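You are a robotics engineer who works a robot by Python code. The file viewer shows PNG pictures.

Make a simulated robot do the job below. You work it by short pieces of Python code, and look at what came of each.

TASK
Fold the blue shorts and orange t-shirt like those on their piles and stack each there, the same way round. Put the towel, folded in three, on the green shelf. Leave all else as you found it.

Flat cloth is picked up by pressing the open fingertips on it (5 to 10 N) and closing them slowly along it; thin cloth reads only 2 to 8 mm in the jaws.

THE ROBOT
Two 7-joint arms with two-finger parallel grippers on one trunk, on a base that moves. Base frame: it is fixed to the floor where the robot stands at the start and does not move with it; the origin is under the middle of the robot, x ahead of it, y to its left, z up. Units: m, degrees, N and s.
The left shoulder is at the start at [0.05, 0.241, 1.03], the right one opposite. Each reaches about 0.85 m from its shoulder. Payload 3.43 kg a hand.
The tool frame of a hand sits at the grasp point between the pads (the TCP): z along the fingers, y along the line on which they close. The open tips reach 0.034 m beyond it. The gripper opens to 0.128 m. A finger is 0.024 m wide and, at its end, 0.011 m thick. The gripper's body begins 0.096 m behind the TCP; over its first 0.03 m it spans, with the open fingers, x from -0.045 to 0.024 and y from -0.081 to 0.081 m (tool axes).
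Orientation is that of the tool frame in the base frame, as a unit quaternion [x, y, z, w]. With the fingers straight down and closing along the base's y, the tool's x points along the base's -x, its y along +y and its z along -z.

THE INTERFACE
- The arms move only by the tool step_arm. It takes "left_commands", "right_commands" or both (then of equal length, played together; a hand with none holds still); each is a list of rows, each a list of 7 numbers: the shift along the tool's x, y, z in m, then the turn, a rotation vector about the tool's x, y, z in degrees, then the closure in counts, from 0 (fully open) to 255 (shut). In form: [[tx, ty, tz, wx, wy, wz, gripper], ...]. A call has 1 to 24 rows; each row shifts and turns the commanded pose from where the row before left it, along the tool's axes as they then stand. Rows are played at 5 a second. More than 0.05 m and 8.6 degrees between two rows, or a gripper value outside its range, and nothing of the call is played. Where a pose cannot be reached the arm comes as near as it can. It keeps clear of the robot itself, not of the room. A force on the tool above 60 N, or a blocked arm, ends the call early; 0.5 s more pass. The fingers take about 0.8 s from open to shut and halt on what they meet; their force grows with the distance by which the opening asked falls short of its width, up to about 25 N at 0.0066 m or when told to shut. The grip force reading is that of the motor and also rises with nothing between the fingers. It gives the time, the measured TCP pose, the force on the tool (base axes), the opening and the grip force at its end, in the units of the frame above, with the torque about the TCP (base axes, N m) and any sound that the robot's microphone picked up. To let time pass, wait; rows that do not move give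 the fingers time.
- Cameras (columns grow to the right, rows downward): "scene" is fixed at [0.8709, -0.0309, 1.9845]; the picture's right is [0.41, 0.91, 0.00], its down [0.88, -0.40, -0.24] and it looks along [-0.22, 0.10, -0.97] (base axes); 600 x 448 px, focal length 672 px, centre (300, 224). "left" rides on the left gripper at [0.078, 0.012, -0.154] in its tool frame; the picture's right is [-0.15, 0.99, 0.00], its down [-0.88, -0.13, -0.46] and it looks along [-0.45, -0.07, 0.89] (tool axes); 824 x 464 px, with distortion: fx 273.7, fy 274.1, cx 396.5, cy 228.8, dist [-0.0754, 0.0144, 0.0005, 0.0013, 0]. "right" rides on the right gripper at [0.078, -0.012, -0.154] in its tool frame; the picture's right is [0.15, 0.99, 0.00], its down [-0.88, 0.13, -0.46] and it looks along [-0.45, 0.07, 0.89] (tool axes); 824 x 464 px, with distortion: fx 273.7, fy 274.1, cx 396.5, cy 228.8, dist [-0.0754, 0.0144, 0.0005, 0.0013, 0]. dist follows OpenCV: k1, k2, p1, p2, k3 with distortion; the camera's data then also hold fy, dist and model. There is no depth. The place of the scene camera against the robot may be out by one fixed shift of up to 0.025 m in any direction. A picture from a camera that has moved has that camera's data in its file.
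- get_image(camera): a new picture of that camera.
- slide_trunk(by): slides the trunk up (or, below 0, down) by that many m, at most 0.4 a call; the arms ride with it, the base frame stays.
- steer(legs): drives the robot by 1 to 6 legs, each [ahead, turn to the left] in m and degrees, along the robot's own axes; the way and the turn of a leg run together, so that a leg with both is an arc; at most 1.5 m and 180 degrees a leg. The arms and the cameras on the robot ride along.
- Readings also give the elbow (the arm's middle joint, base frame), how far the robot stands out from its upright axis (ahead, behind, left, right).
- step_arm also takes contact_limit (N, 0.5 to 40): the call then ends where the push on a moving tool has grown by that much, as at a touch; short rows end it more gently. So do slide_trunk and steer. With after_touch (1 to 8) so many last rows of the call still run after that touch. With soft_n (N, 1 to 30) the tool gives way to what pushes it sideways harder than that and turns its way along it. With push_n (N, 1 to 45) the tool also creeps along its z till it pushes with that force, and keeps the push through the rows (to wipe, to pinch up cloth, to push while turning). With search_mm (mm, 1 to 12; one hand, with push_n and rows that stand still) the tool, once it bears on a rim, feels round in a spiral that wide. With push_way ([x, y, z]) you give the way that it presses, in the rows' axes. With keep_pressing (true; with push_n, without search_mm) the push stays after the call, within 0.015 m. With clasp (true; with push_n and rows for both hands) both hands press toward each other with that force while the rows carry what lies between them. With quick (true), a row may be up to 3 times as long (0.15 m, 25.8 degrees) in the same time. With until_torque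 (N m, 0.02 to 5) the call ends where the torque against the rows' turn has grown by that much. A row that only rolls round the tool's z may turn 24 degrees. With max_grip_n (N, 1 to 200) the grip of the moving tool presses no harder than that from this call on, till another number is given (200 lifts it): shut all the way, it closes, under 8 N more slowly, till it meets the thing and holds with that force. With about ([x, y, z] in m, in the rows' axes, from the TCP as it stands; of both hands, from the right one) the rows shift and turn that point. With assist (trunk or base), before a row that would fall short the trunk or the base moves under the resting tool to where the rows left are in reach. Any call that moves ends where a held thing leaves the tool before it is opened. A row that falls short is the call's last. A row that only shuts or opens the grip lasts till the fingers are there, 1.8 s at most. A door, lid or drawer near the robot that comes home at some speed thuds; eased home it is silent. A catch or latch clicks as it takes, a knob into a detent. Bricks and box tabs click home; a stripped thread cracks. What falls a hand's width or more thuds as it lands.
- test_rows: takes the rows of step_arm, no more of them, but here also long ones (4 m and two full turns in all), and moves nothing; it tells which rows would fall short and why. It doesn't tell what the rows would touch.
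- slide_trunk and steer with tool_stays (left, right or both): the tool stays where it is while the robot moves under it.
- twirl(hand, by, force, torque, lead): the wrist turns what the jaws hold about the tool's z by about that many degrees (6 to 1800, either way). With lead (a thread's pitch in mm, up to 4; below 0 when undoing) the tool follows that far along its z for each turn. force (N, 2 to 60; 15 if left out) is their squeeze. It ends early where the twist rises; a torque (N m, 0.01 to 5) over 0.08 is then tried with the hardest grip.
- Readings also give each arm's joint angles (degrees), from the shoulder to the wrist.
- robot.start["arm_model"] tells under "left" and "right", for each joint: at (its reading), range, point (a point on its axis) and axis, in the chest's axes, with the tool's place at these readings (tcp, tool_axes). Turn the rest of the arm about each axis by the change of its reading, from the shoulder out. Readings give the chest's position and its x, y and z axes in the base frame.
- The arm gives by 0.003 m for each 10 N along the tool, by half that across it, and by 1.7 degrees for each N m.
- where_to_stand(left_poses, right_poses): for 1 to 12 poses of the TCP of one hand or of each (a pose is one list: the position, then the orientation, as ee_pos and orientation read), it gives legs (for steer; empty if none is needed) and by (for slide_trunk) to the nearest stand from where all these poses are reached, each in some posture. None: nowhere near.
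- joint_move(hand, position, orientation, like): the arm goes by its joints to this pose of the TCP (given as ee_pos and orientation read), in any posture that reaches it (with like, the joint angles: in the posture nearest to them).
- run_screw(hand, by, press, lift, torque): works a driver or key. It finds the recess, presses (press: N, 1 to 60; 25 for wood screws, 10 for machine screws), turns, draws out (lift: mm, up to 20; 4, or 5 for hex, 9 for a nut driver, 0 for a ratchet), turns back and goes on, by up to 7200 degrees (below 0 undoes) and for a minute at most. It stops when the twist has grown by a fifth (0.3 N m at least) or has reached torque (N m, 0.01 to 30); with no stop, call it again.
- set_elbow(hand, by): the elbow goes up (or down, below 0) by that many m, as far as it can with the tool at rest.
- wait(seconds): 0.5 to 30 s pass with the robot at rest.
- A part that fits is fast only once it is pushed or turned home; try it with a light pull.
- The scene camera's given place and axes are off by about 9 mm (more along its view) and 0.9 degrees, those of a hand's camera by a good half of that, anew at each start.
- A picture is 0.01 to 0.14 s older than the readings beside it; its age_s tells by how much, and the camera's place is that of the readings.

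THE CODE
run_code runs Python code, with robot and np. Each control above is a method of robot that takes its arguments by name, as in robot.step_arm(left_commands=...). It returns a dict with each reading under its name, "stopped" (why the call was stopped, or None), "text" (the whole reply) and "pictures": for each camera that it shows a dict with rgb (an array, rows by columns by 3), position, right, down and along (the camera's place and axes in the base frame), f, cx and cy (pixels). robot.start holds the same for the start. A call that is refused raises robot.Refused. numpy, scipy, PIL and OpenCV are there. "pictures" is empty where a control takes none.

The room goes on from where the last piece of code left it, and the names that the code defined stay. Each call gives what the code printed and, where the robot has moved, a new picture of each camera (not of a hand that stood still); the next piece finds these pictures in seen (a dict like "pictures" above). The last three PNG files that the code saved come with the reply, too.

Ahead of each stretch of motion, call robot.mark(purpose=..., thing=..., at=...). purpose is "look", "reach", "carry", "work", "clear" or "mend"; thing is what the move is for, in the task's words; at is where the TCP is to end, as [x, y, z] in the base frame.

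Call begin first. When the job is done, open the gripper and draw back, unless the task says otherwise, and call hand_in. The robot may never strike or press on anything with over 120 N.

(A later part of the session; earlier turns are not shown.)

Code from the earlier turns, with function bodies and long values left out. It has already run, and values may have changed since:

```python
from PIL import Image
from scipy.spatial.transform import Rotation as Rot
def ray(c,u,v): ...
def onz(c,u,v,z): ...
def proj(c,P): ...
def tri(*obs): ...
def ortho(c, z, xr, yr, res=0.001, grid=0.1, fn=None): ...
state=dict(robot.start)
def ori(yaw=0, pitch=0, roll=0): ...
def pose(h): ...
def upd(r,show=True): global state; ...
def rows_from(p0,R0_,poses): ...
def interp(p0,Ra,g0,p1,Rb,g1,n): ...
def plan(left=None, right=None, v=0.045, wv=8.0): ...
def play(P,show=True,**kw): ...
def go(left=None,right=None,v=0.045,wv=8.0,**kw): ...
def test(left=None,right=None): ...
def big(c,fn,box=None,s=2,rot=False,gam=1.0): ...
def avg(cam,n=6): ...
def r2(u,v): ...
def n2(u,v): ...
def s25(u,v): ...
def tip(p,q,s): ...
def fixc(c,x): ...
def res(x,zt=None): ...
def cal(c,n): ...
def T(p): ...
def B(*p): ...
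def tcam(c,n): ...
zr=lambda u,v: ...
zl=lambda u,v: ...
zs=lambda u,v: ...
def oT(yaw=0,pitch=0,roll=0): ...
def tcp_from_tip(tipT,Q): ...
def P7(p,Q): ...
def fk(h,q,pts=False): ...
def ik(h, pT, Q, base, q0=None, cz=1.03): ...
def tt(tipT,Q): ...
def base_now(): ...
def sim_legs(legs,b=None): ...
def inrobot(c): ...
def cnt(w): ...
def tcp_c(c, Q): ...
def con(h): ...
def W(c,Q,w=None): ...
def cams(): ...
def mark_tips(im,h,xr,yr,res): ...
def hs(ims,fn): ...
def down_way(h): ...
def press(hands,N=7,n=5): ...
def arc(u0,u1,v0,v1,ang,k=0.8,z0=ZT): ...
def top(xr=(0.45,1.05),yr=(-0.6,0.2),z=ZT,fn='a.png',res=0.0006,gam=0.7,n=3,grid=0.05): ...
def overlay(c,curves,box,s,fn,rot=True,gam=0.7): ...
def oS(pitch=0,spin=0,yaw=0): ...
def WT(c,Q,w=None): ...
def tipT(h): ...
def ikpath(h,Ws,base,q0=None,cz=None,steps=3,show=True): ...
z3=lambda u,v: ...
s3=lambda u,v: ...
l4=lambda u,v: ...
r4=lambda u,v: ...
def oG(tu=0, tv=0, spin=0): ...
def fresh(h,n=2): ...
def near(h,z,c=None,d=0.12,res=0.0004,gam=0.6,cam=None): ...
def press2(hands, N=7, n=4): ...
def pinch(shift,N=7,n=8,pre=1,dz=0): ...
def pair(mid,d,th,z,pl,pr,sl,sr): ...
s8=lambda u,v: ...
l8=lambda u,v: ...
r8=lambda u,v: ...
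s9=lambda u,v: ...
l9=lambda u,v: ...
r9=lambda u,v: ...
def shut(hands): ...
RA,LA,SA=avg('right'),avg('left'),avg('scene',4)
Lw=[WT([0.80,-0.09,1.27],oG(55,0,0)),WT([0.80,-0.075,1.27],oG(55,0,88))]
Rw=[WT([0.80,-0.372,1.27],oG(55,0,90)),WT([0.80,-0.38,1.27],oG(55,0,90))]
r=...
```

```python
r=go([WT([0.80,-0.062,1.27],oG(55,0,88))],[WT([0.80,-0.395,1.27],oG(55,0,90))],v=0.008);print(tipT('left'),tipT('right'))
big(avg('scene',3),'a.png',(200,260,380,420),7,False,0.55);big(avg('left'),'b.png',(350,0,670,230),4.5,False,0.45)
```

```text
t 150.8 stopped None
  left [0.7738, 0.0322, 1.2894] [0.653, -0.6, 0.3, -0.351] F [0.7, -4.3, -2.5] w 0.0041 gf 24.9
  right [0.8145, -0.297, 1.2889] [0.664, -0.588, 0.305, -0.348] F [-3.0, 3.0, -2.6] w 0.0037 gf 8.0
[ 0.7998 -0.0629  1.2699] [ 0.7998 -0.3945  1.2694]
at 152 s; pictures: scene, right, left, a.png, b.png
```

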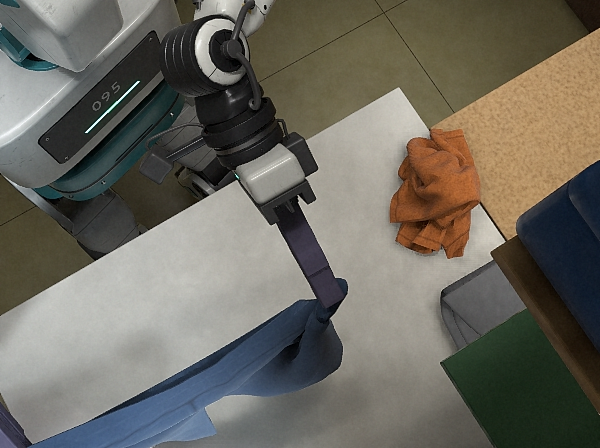

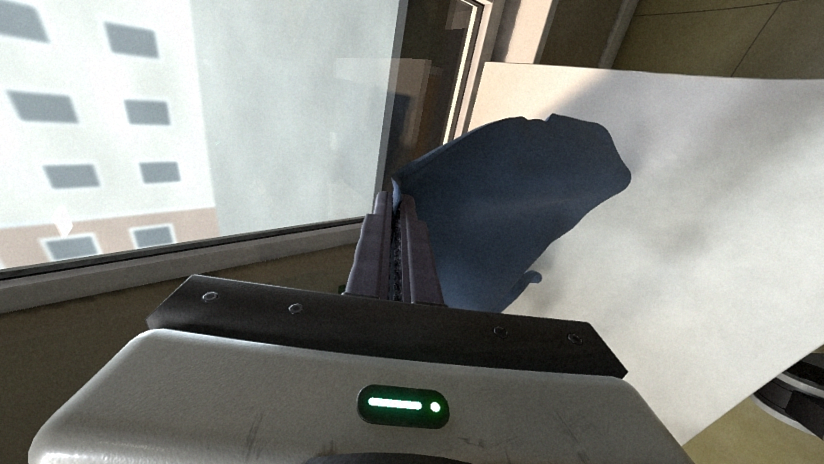

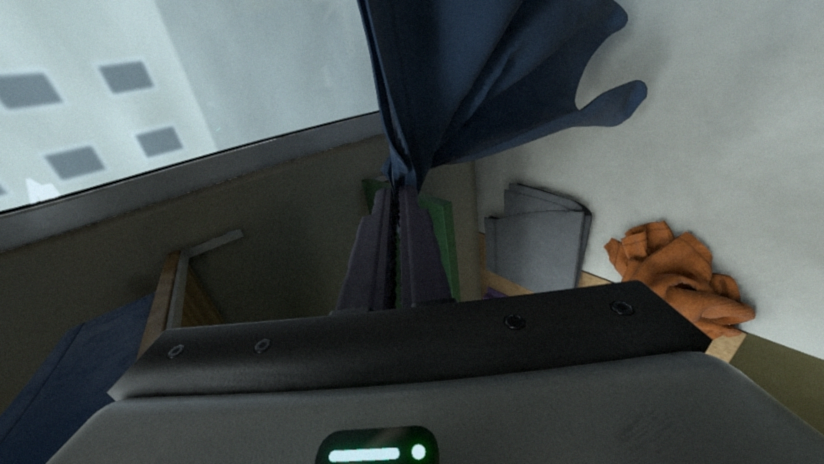

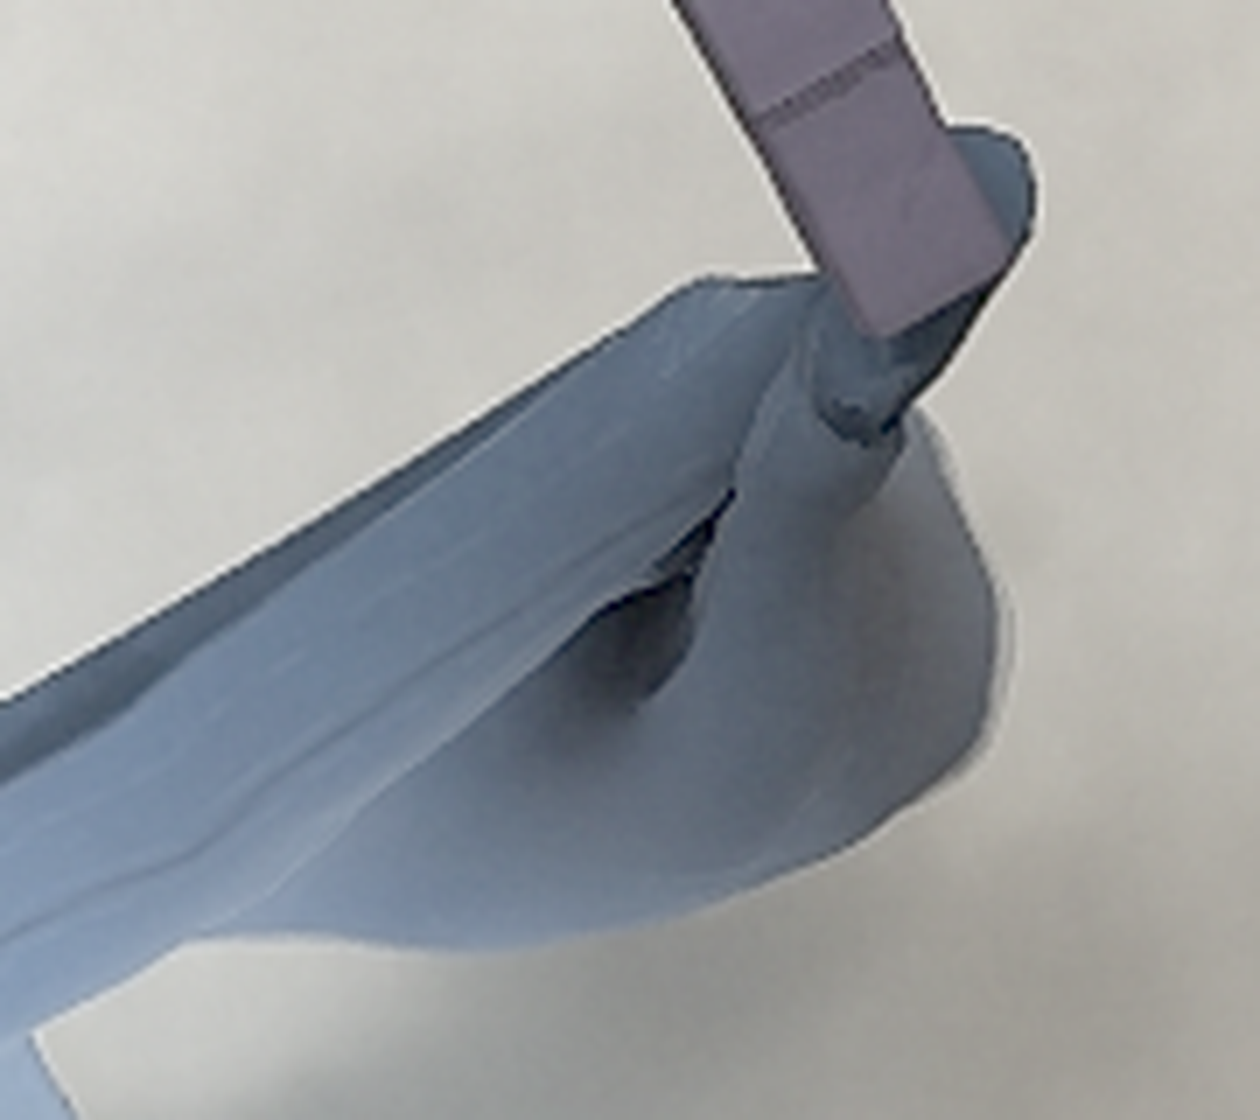

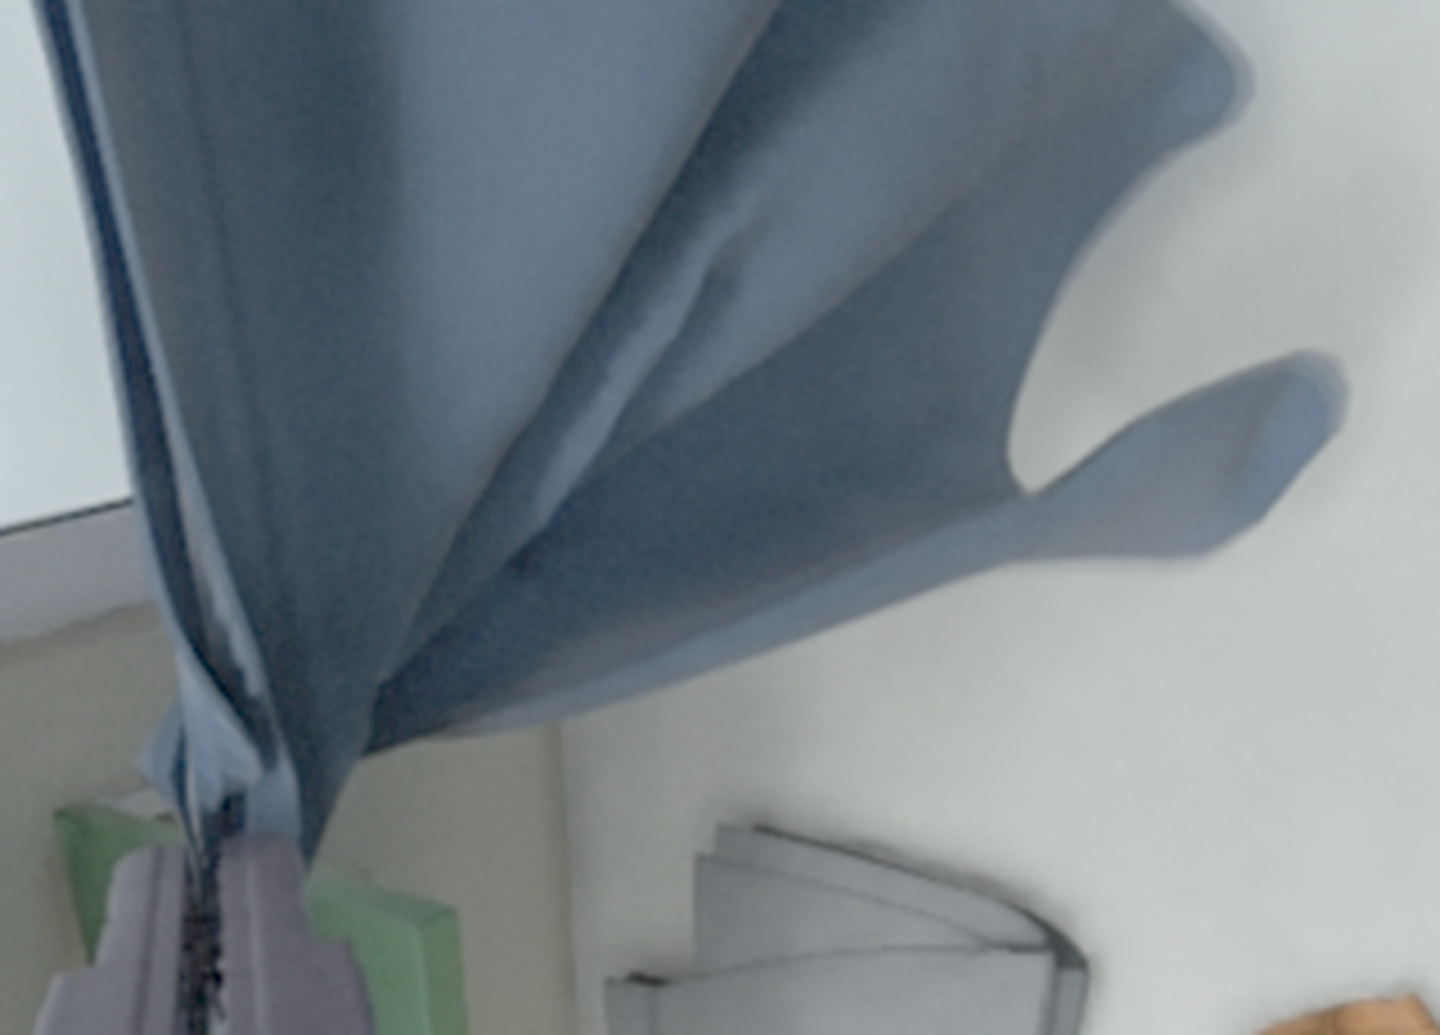

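```python
robot.mark(purpose="mend",thing="lay the blue shorts flat again",at=list(map(float,B(0.475,-0.39,0.79))))
r=upd(robot.steer(legs=[[-0.13,-12]]));print(base_now(),tipT('left'),tipT('right'))
d=0.329;vm=-0.235
def both(u,z,pit,vm=vm,d=d,sl=88,sr=90): return WT([u,vm+d/2,z],oG(pit,0,sl)),WT([u,vm-d/2,z],oG(pit,0,sr))
PW=[both(0.85,1.28,65),both(0.975,1.25,78),both(0.96,1.20,75),both(0.86,1.08,65),both(0.74,0.95,55),both(0.63,0.83,45)]
Lw,Rw=[p[0] for p in PW],[p[1] for p in PW]
r=test(Lw,Rw)
if 'every row is in reach' in r['text']:
    r=go(Lw,Rw,v=0.035);print(tipT('left'),tipT('right'),r['left_joint angles'],r['right_joint angles'])
    top(xr=(0.42,1.1),yr=(-0.6,0.15),res=0.0006);
```

```text
t 153.9 stopped None
  left [0.6788, -0.1102, 1.2894] [-0.588, 0.664, -0.335, 0.318] F [-0.5, -4.8, -2.6] w 0.0041 gf 25.2
  right [0.6511, -0.4411, 1.2891] [-0.6, 0.653, -0.339, 0.314] F [-2.3, -0.7, -0.8] w 0.0037 gf 7.4
(np.float64(0.144), np.float64(-0.226), 4.8) [ 0.6874 -0.1984  1.2699] [ 0.6194 -0.5232  1.2696]
every row is in reach
t 161.6 stopped None
  left [0.6092, 0.0039, 0.8542] [0.68, -0.624, 0.249, -0.291] F [0.6, -2.1, -1.5] w 0.0041 gf 26.0
  right [0.6509, -0.3216, 0.8543] [0.691, -0.613, 0.253, -0.287] F [-2.8, 0.2, 0.3] w 0.0037 gf 7.6
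[ 0.6292 -0.0709  0.8302] [ 0.6306 -0.399   0.8303] [42.4, 36.7, -64.5, 129.3, 13.7, -91.0, 154.9] [96.4, 51.0, -124.4, 138.0, 23.6, -77.5, 19.4]
at 162 s; pictures: scene, right, left, a.png
```

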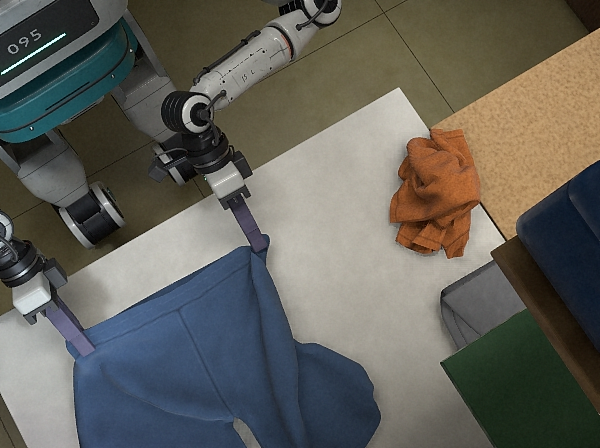

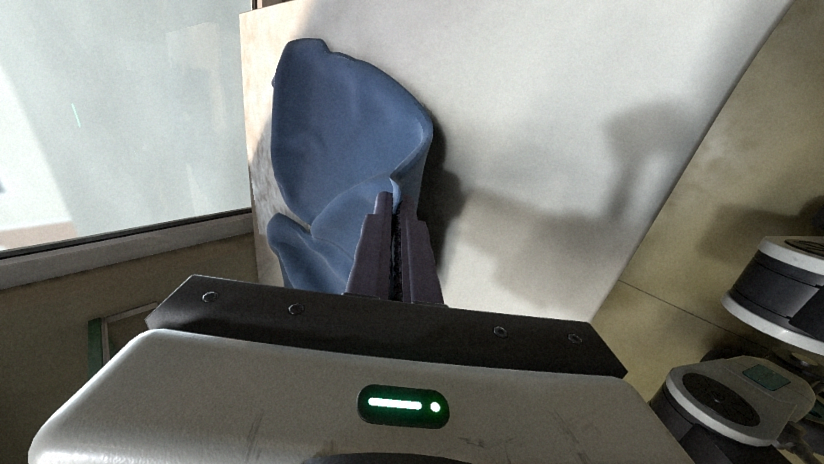

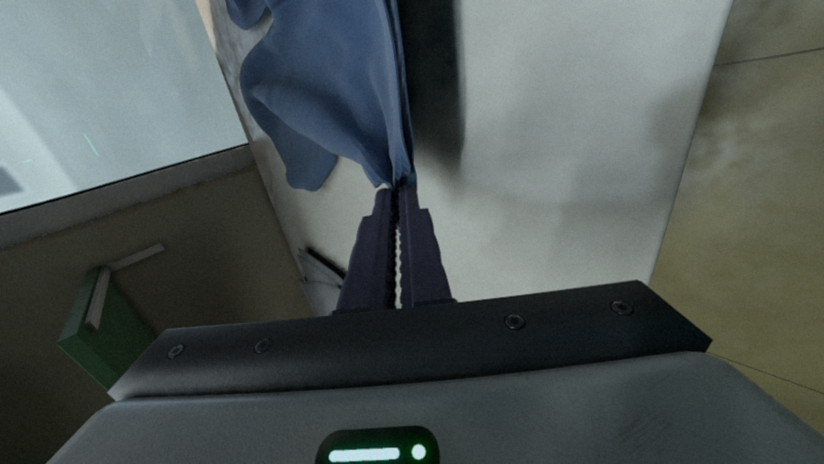

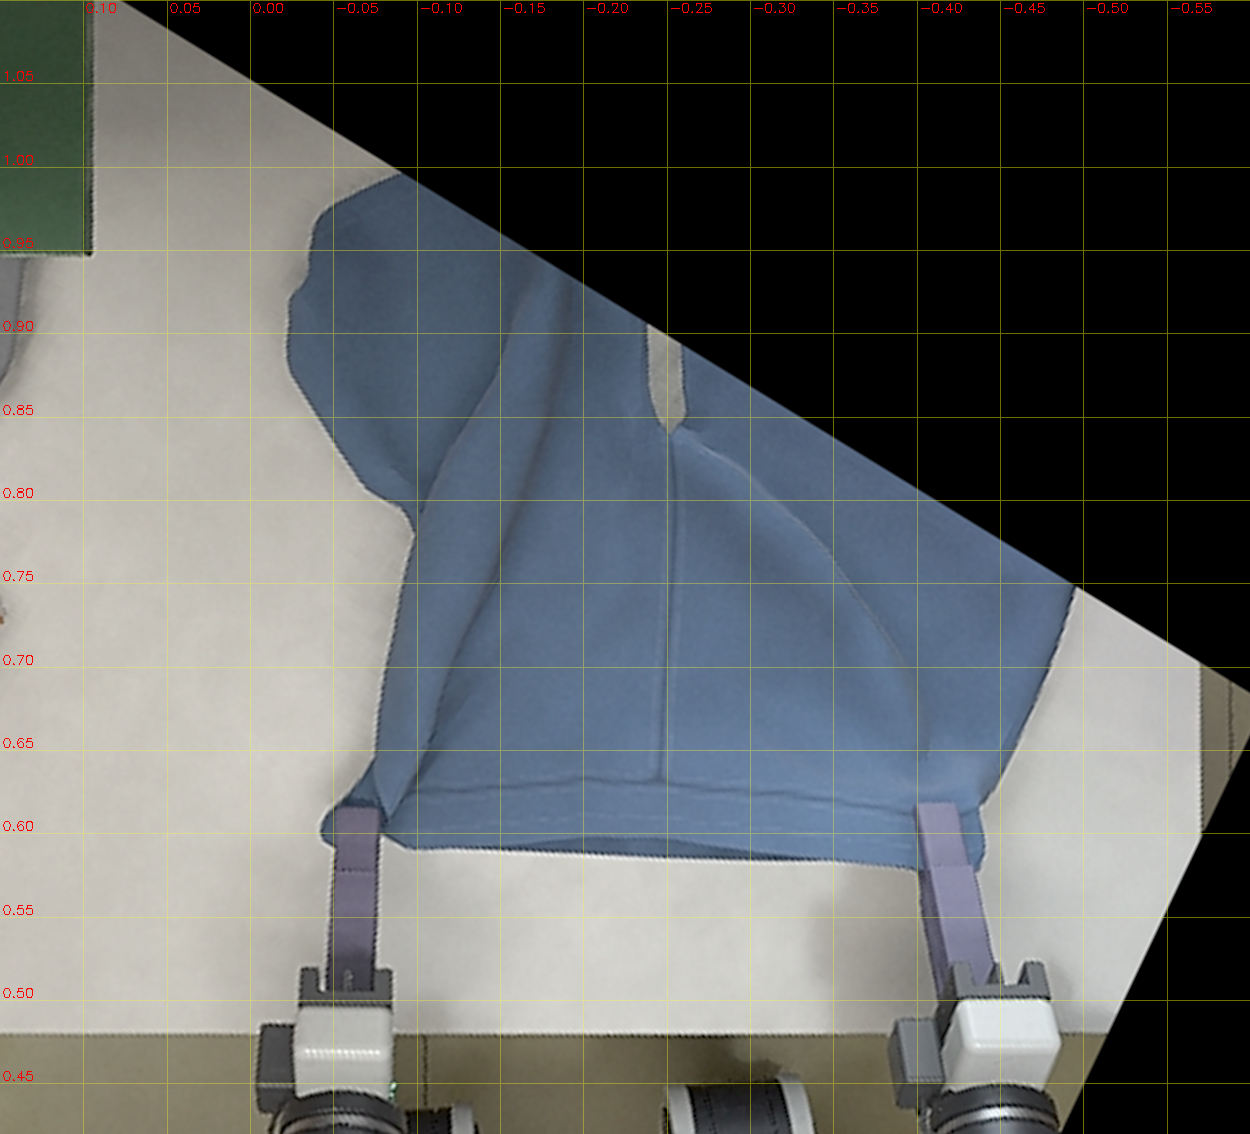

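```python
print(T(state['left_elbow']),T(state['right_elbow']))
r=upd(robot.steer(legs=[[-0.13,0]]));print(base_now(),tipT('left'),tipT('right'))
PW=[both(0.478,0.782,45,vm=-0.238)]
Lw,Rw=[p[0] for p in PW],[p[1] for p in PW]
r=test(Lw,Rw)
if 'every row is in reach' in r['text']:
    r=go(Lw,Rw,v=0.02);print(tipT('left'),tipT('right'),r['left_joint angles'],r['right_joint angles'],T(state['left_elbow']))
top(xr=(0.38,1.05),yr=(-0.6,0.15),res=0.0006);
```

```text
[0.34153789 0.2036759  0.944     ] [ 0.44268877 -0.6743409   1.141     ]
t 163.5 stopped None
  left [0.4847, -0.0222, 0.8544] [0.68, -0.624, 0.249, -0.291] F [-0.7, -2.0, -2.2] w 0.0041 gf 25.1
  right [0.5267, -0.3483, 0.8545] [0.691, -0.613, 0.254, -0.288] F [-1.8, -1.5, -2.1] w 0.0037 gf 8.0
(np.float64(0.02), np.float64(-0.24), 4.9) [ 0.5024 -0.0815  0.8304] [ 0.5041 -0.4102  0.8305]
every row is in reach
t 164.6 stopped None
  left [0.4588, -0.018, 0.8066] [0.68, -0.624, 0.25, -0.292] F [1.2, -1.8, -2.0] w 0.0041 gf 25.3
  right [0.4994, -0.344, 0.8055] [0.691, -0.613, 0.254, -0.288] F [-0.5, -0.4, -1.0] w 0.0037 gf 7.9
[ 0.4773 -0.0742  0.7827] [ 0.4776 -0.4026  0.7815] [30.8, 38.6, -63.6, 129.8, 4.0, -85.8, 154.1] [84.3, 48.1, -124.6, 136.9, 12.6, -82.1, 23.9] [0.17062539 0.19858494 0.916     ]
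at 165 s; pictures: scene, right, left, a.png
```

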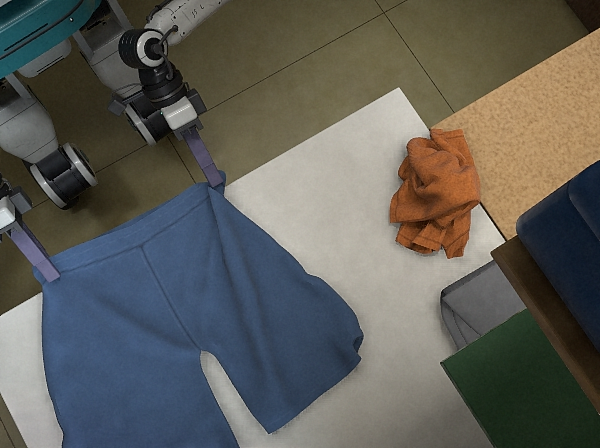

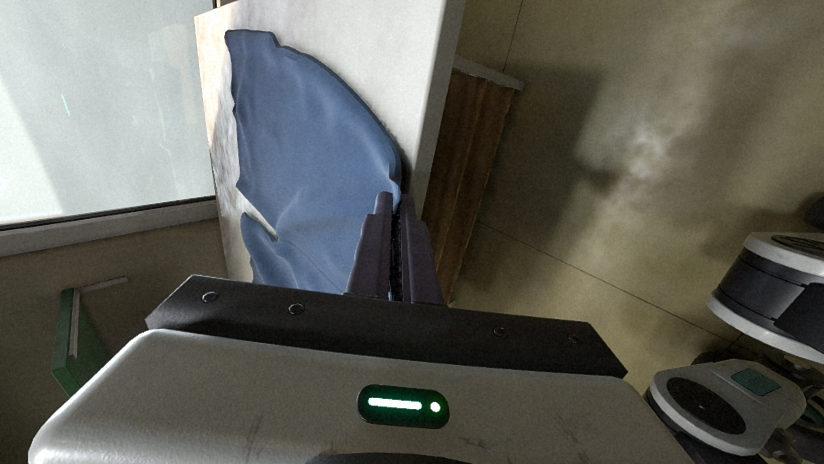

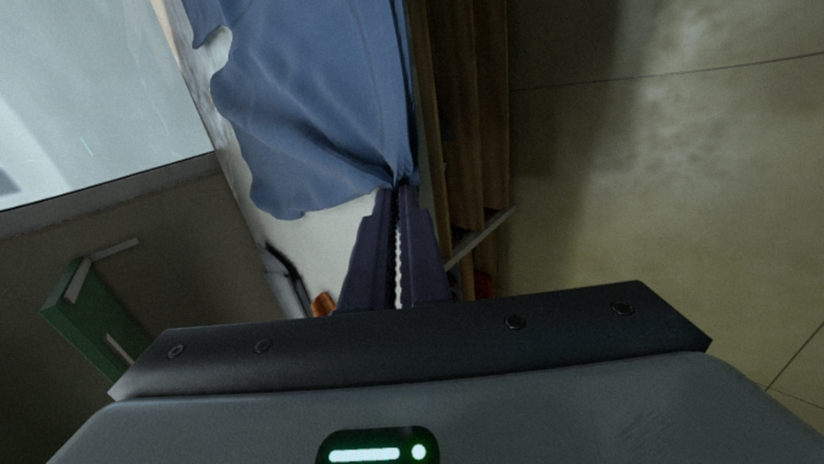

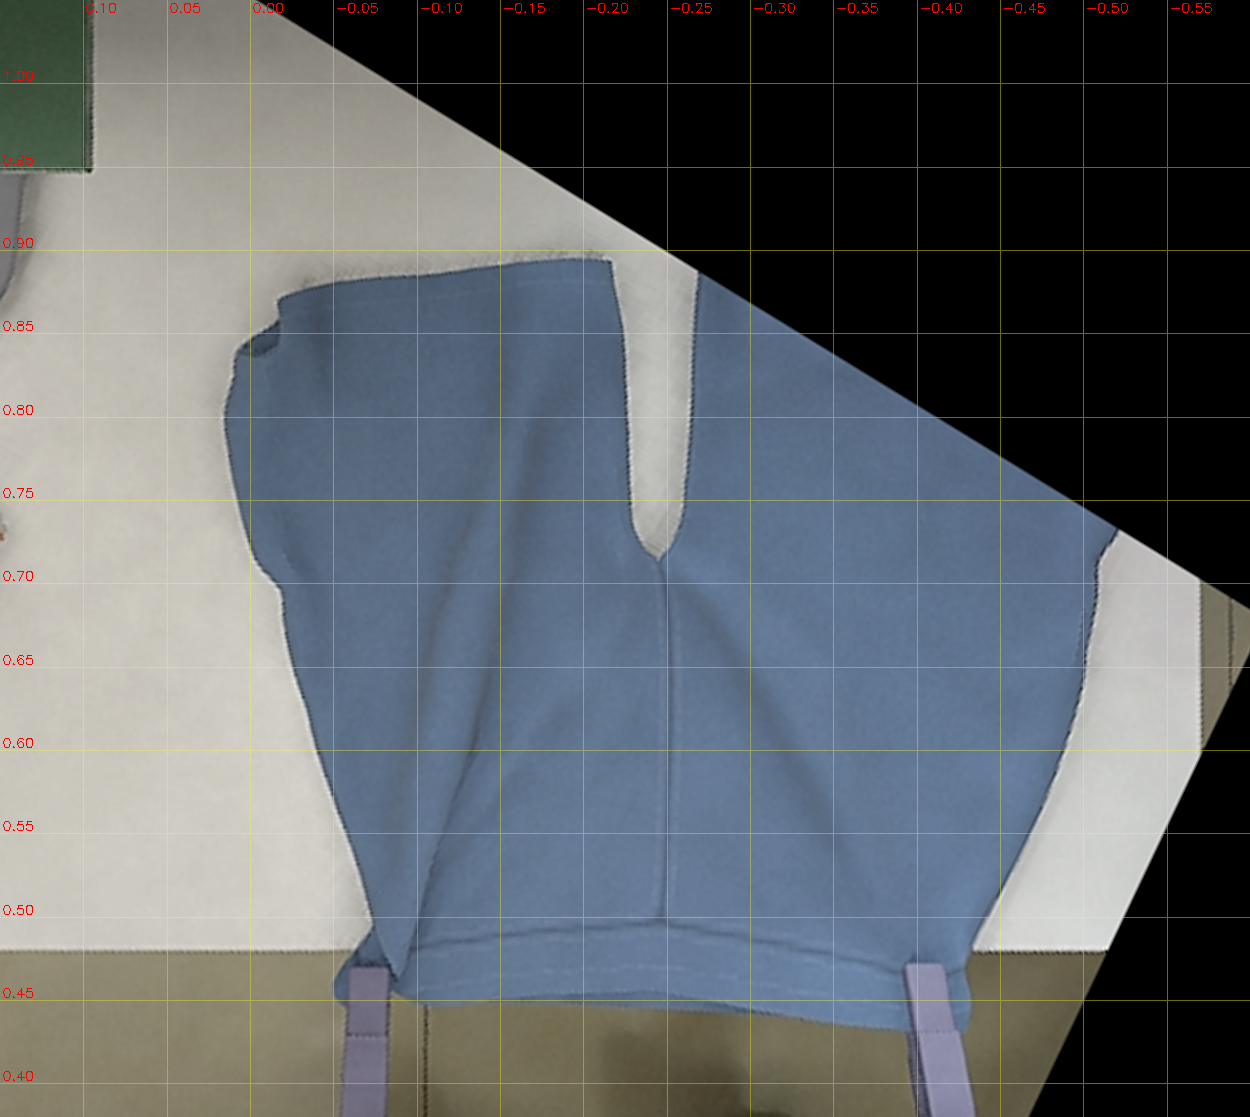

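```python
Lw=[WT([0.474,-0.074,0.787],oG(45,0,88),0.022),WT([0.465,-0.074,0.792],oG(45,0,88),0.026),WT([0.41,-0.074,0.815],oG(45,0,88),0.03),WT([0.46,-0.0,0.93],oG(35,0,20),0.05)]
Rw=[WT([0.474,-0.403,0.786],oG(45,0,90),0.022),WT([0.462,-0.403,0.789],oG(45,0,90),0.026),WT([0.41,-0.403,0.80],oG(38,0,90),0.03),WT([0.41,-0.30,0.90],oG(20,10,90),0.04)]
r=test(Lw,Rw)
if 'every row is in reach' in r['text']:
    robot.mark(purpose="clear",thing="the blue shorts",at=list(map(float,Rw[-1][0])))
    r=go(Lw,Rw,v=[0.003,0.006,0.02,0.04],max_grip_n=200);print(tipT('left'),tipT('right'),r['left_joint angles'],r['right_joint angles'],T(state['left_elbow']))
    top(xr=(0.38,1.05),yr=(-0.6,0.15),res=0.0006);
```

```text
left hand would fall short: row 4 (row 4: joint 4 at its end (1 is at the shoulder); short by 0.15 m and 68.0 degrees; another posture of the arm reaches the last pose; with assist the robot looks for a place from which the rows are in reach)
right hand would fall short: row 3, 4 (row 3: joint 4 at its end (1 is at the shoulder); short by 0.028 m and 3.0 degrees; another posture of the arm reaches the last pose; with assist the robot looks for a place from which the rows are in reach)
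at 165 s; pictures: scene
```

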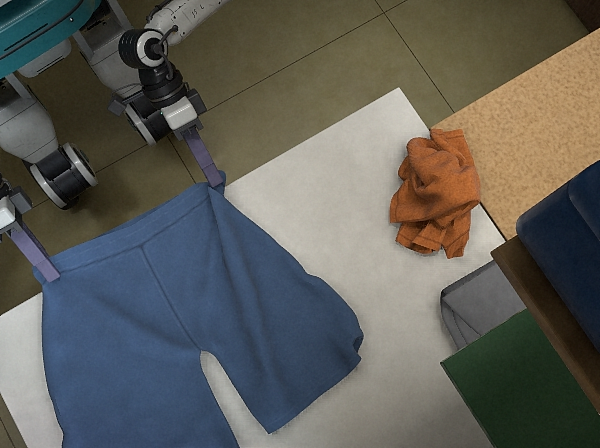

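```python
Lw=[WT([0.474,-0.074,0.787],oG(43,0,88),0.022),WT([0.462,-0.074,0.792],oG(38,0,88),0.026),WT([0.42,-0.074,0.81],oG(25,0,85),0.03),WT([0.48,0.0,0.90],oG(20,0,40),0.05),WT([0.56,0.03,0.92],oG(30,0,0),0.05)]
Rw=[WT([0.474,-0.403,0.786],oG(43,0,90),0.022),WT([0.46,-0.403,0.789],oG(37,0,90),0.026),WT([0.418,-0.403,0.80],oG(22,0,90),0.03),WT([0.42,-0.35,0.87],oG(12,5,90),0.04),WT([0.43,-0.26,0.88],oG(12,15,90),0.04)]
r=test(Lw,Rw)
if 'every row is in reach' in r['text']:
    robot.mark(purpose="clear",thing="the blue shorts",at=list(map(float,Rw[-1][0])))
    r=go(Lw,Rw,v=[0.003,0.006,0.02,0.04,0.045],max_grip_n=200);print(tipT('left'),tipT('right'),r['left_joint angles'],r['right_joint angles'],T(state['left_elbow']))
    top(xr=(0.38,1.05),yr=(-0.6,0.15),res=0.0006);
```

```text
every row is in reach
t 169.4 stopped None
  left [0.5357, 0.0973, 0.9483] [-0.059, 0.964, 0.016, 0.257] F [-1.2, -0.9, -1.5] w 0.05 gf 0.1
  right [0.4525, -0.2148, 0.9131] [0.739, -0.654, -0.029, -0.161] F [-1.1, -2.4, -0.7] w 0.0398 gf 0.2
[0.5605 0.0309 0.9188] [ 0.4296 -0.26    0.8809] [69.5, 48.7, -59.8, 110.9, 59.0, -88.9, 49.0] [100.8, 37.9, -100.0, 124.2, 82.8, -68.0, 3.2] [0.23691396 0.24581655 1.062     ]
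at 169 s; pictures: scene, right, left, a.png
```

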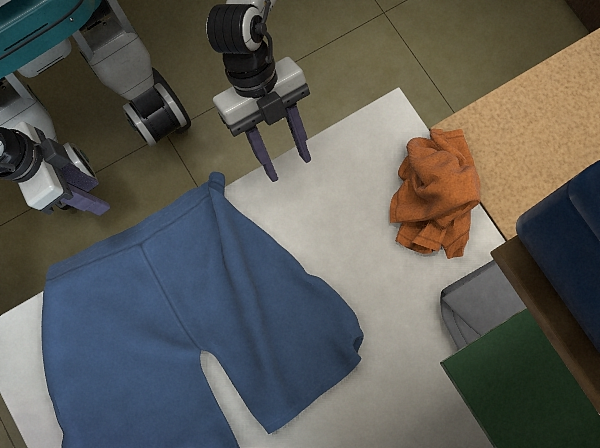

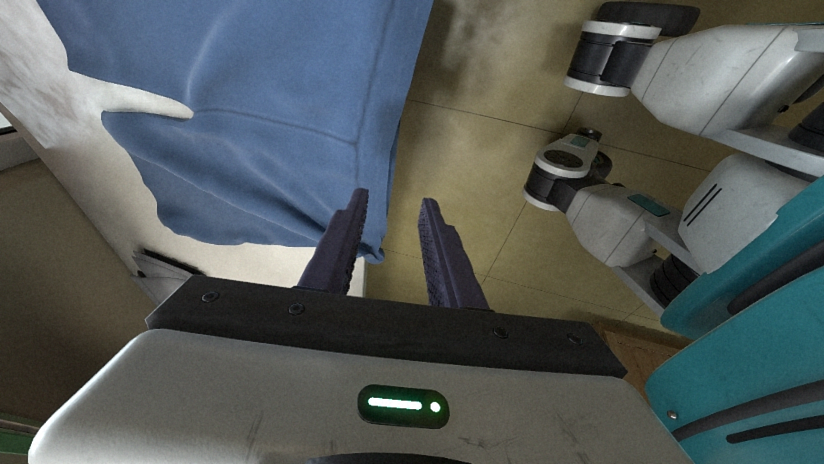

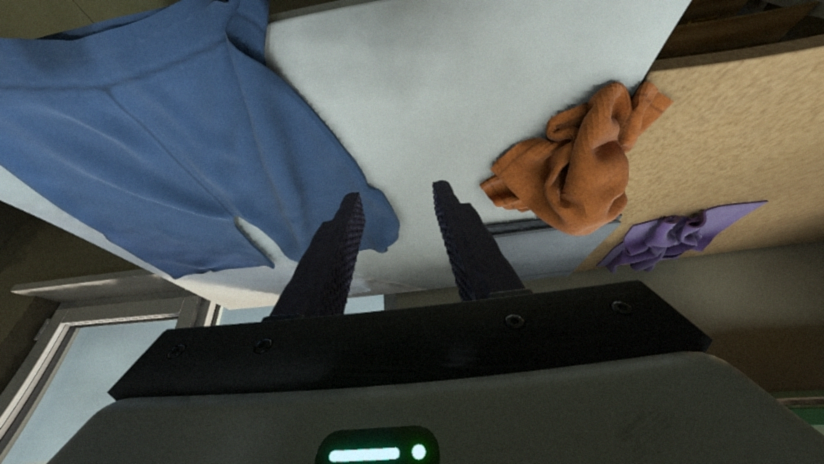

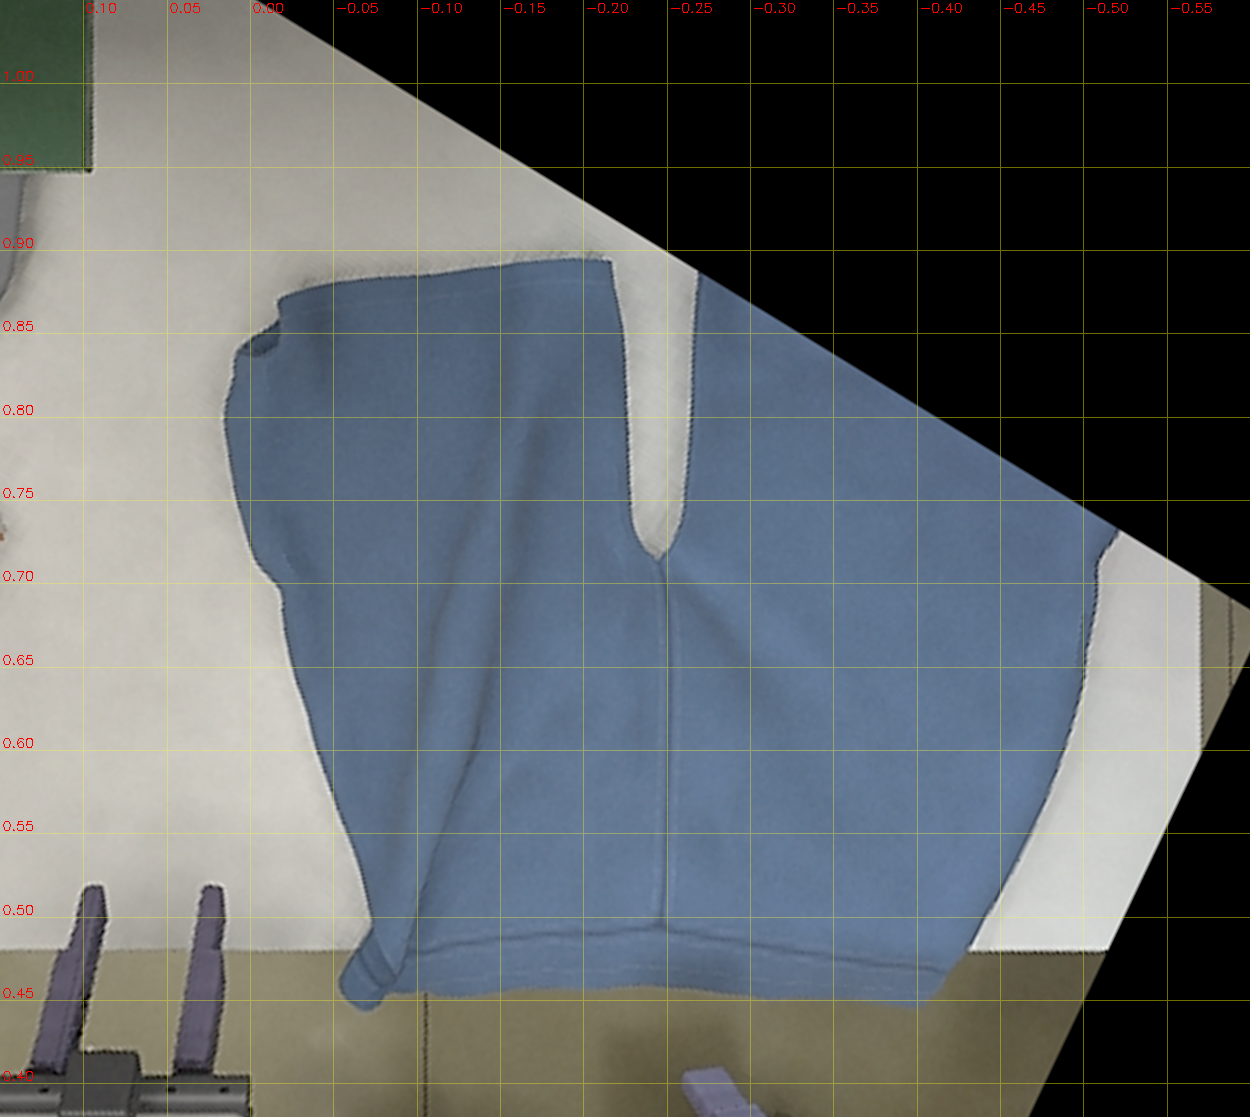

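```python
RB,LB,SB=avg('right'),avg('left'),avg('scene',5);RBt,LBt,SBt=tcam(RB,'right'),tcam(LB,'left'),tcam(SB,'scene')
def crop(c,box,s,gam=0.55,rot=False):
    im=Image.fromarray((255*(c['rgb']/255.)**gam).astype(np.uint8)).crop(box);im=im.resize((int(im.width*s),int(im.height*s)),Image.LANCZOS)
    return np.array(im.rotate(180) if rot else im)
hs([crop(SB,(180,160,250,230),10),crop(SB,(320,310,380,380),10)],'a.png');big(LB,'b.png',(170,0,320,120),8,False,0.5);big(RB,'c.png',(300,180,410,290),8,False,0.6)
```

```text
at 169 s; pictures: a.png, b.png, c.png
```

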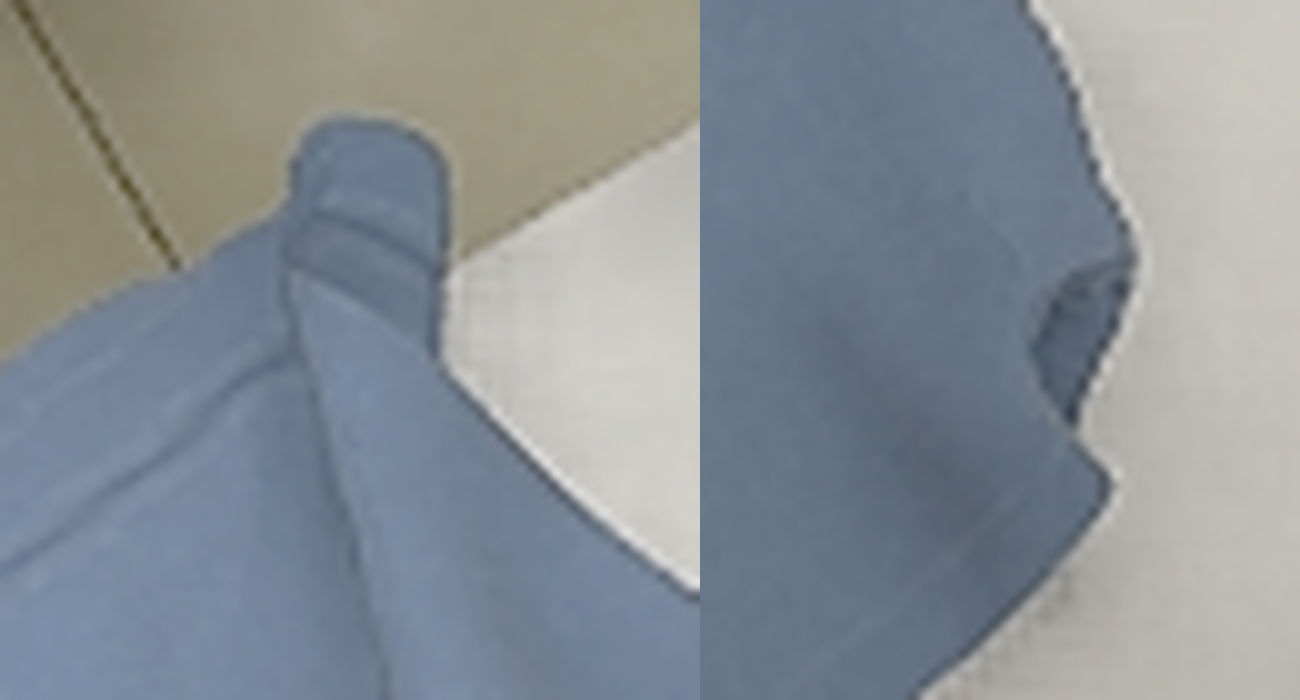

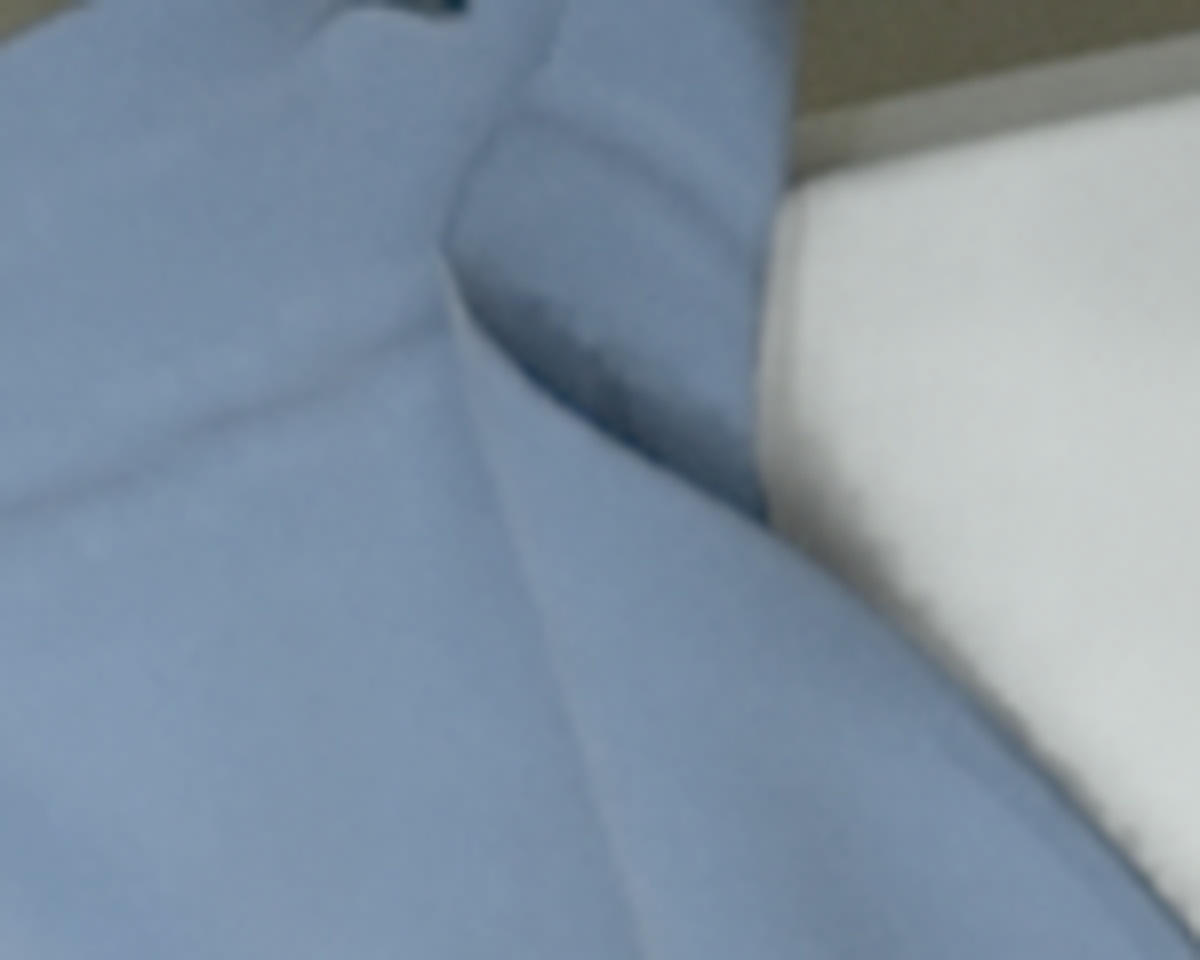

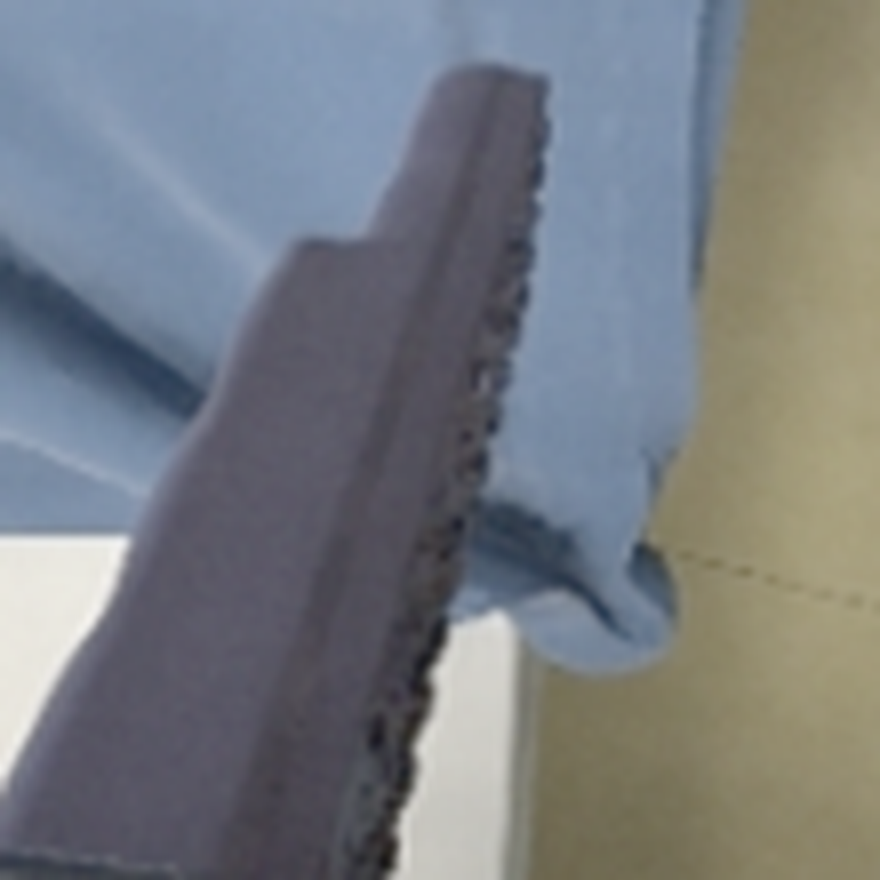

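```python
def oR(pitch,yaw,roll): return oT(yaw,pitch)*Rot.from_euler('z',roll,degrees=True)
legs=[[0.17,-22]];bb=tuple(sim_legs(legs));print(bb)
print('roll check: tool -x (up side) goes to',T(oR(55,0,50).apply([-1,0,0])).round(2))
ikpath('left',[WT([0.80,0.0,0.86],oR(45,0,0)),WT([0.84,-0.005,0.77],oR(45,0,0)),WT([0.84,-0.24,1.0],oR(52,-10,20)),WT([0.84,-0.42,0.9],oR(55,-20,40)),WT([0.84,-0.49,0.79],oR(55,-25,50))],bb);
ikpath('right',[WT([0.46,-0.15,0.86],oG(0,0,30)),WT([0.463,-0.068,0.76],oG(0,0,0)),WT([0.463,-0.24,0.92],oG(0,10,0)),WT([0.463,-0.40,0.785],oG(0,48,0))],bb);
```

```text
(np.float64(0.186), np.float64(-0.254), np.float64(-17.1))
roll check: tool -x (up side) goes to [ 0.37 -0.77  0.53]
left [ 0.776 -0.     0.884] [ 54.  84. -69. 125.  35. -61.  74.] 0.0 0.0 [0.44 0.24 1.11] [0.61 0.   1.05]
left [ 0.816 -0.005  0.794] [ 48.  73. -73. 110.  24. -53.  78.] 0.0 0.0 [0.47 0.22 1.06] [ 0.65 -0.    0.96]
left [ 0.814 -0.235  1.021] [ 79.  44. -70. 114.  38. -88.  49.] 0.0 0.0 [0.59 0.08 1.09] [ 0.63 -0.2   1.17]
left [ 0.814 -0.41   0.92 ] [ 76.  19. -85.  91.  24. -73.  37.] 0.0 0.0 [ 0.61 -0.04  1.06] [ 0.63 -0.34  1.05]
left [ 0.815 -0.478  0.81 ] [ 69.   6. -94.  70.  16. -57.  32.] 0.0 0.0 [ 0.59 -0.11  1.02] [ 0.64 -0.4   0.94]
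right [ 0.46  -0.15   0.894] [ 90. -20. -90.  93.  90. -89.  66.] 8.1 1.2 [ 0.47 -0.46  1.13] [ 0.46 -0.16  1.13]
right [ 0.463 -0.068  0.794] [ 59. -20. -90.  88.  60. -91.  89.] 53.8 8.1 [ 0.43 -0.45  0.98] [ 0.46 -0.15  1.02]
right [ 0.463 -0.246  0.953] [ 82.   0. -73. 113.  88. -98.  94.] 0.0 0.0 [ 0.46 -0.57  1.09] [ 0.46 -0.29  1.19]
right [ 0.463 -0.425  0.808] [ 40.  55. -63. 116. 102. -61.  26.] 0.0 0.0 [ 0.22 -0.77  0.99] [ 0.46 -0.6   0.97]
at 169 s; pictures: none, as the robot has not moved
```

```python
def feas(h,Ws,base,cz=None,q0=None):
    cz=cz or state['chest position'][2];q=q0;worst=0;qs=[]
    for w in Ws:
        s=ik(h,T(w[0]),w[1],base,q,cz);q=s[0];worst=max(worst,s[1]+s[2]*3);qs.append(q)
    return worst,qs
Lp=[WT([0.80,0.0,0.86],oR(45,0,0)),WT([0.84,-0.005,0.77],oR(45,0,0)),WT([0.84,-0.24,1.0],oR(52,-15,20)),WT([0.84,-0.42,0.9],oR(55,-25,40)),WT([0.84,-0.49,0.79],oR(55,-30,50))]
for tv in(0,20):
  Rp=[WT([0.46,-0.15,0.86],oG(0,tv,30)),WT([0.463,-0.068,0.76],oG(0,tv,0)),WT([0.463,-0.24,0.92],oG(0,20,0)),WT([0.463,-0.40,0.785],oG(0,48,0))]
  for legs in([[0.13,-6]],[[0.15,-12]],[[0.18,-8]],[[0.2,-14]],[[0.2,-4]],[[0.16,0]]):
    bb=tuple(sim_legs(legs));a,qa=feas('left',Lp,bb);b,qb=feas('right',Rp,bb);print(tv,legs,np.array(bb),round(a,1),qa[-1],round(b,1),qb[1])
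```

```text
0 [[0.13, -6]] [ 0.148 -0.232 -1.1  ] 27.3 [ 68. -20. -90.  34.  28. -31.   5.] 0 [  89.  -20. -107.   79.   92.  -73.   97.]
0 [[0.15, -12]] [ 0.168 -0.239 -7.1  ] 0 [ 68. -11. -91.  45.  23. -40.  15.] 22.0 [ 66. -20. -90.  81.  66. -92.  93.]
0 [[0.18, -8]] [ 0.198 -0.233 -3.1  ] 0 [ 67. -16. -93.  47.  21. -41.  17.] 0 [ 65. -20. -90.  85.  66. -96. 100.]
0 [[0.2, -14]] [ 0.217 -0.243 -9.1  ] 0 [ 68.  -3. -95.  65.  17. -51.  26.] 35.9 [ 59. -20. -90.  90.  61. -96.  98.]
0 [[0.2, -4]] [ 0.218 -0.226  0.9  ] 7.8 [ 64. -20. -90.  47.  18. -43.  14.] 3.1 [  91.  -20. -108.   92.   90.  -71.  113.]
0 [[0.16, 0]] [ 0.177 -0.222  4.9  ] 54.4 [ 65. -20. -90.  45.  22. -35.   8.] 0 [  92.  -14. -110.   91.   92.  -70.  109.]
20 [[0.13, -6]] [ 0.148 -0.232 -1.1  ] 27.3 [ 68. -20. -90.  34.  28. -31.   5.] 0 [  79.   -1. -101.   98.   73.  -61.  102.]
20 [[0.15, -12]] [ 0.168 -0.239 -7.1  ] 0 [ 68. -11. -91.  45.  23. -40.  15.] 0 [  79.   -9. -102.   95.   74.  -61.  100.]
20 [[0.18, -8]] [ 0.198 -0.233 -3.1  ] 0 [ 67. -16. -93.  47.  21. -41.  17.] 0 [  76.   -4. -101.  104.   68.  -65.  109.]
20 [[0.2, -14]] [ 0.217 -0.243 -9.1  ] 0 [ 68.  -3. -95.  65.  17. -51.  26.] 0 [  76.  -12. -103.  101.   69.  -64.  108.]
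20 [[0.2, -4]] [ 0.218 -0.226  0.9  ] 7.8 [ 64. -20. -90.  47.  18. -43.  14.] 3.1 [  74.   -0. -101.  111.   62.  -68.  116.]
20 [[0.16, 0]] [ 0.177 -0.222  4.9  ] 54.4 [ 65. -20. -90.  45.  22. -35.   8.] 0 [  76.    6. -100.  109.   66.  -65.  112.]
at 169 s; pictures: none, as the robot has not moved
```

```python
Lw=[WT([0.838,-0.005,0.805],oR(45,0,0),0.036)];Rw=[WT([0.50,-0.2,0.87],oG(0,16,45),0.05),WT([0.462,-0.085,0.825],oG(0,16,0),0.05)]
robot.mark(purpose="reach",thing="the left side of the blue shorts",at=list(map(float,Lw[-1][0])))
r=upd(robot.steer(legs=[[0.18,-12]]));print(base_now(),tipT('left'),tipT('right'))
Lw=[WT([0.81,-0.02,0.87],oR(42,-3,0),0.036)]+Lw
r=test(Lw,Rw)
if 'every row is in reach' in r['text']:
    r=go(Lw,Rw);print(tipT('left'),tipT('right'),r['left_joint angles'],r['right_joint angles'],T(state['left_elbow']))
    hs([near('left',0.77,d=0.1,res=0.0003),near('right',0.78,d=0.1,res=0.0003)],'a.png')
```

```text
t 171.1 stopped None
  left [0.7712, 0.0095, 0.9484] [0.04, 0.966, -0.011, 0.256] F [-1.4, -1.3, -0.9] w 0.05 gf 0.1
  right [0.6261, -0.2795, 0.9128] [-0.668, 0.726, 0.013, 0.163] F [-0.1, -1.0, 0.5] w 0.0398 gf 0.1
(np.float64(0.196), np.float64(-0.239), -6.9) [ 0.783  -0.0886  0.9189] [ 0.5955 -0.3471  0.8806]
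every row is in reach
t 174.4 stopped None
  left [0.8082, 0.0947, 0.8294] [-0.056, 0.922, 0.025, 0.381] F [0.1, -1.5, -1.5] w 0.036 gf 0.0
  right [0.4692, -0.0375, 0.8576] [-0.06, 0.988, 0.139, -0.009] F [-0.3, 0.2, 0.6] w 0.05 gf 0.0
[ 0.8377 -0.005   0.8053] [ 0.461  -0.0853  0.8249] [50.1, 57.1, -64.7, 107.7, 28.2, -63.1, 63.9] [91.3, -10.1, -98.9, 103.6, 84.2, -65.6, 108.1] [0.45388323 0.22406028 1.018     ]
at 174 s; pictures: scene, right, left, a.png
```

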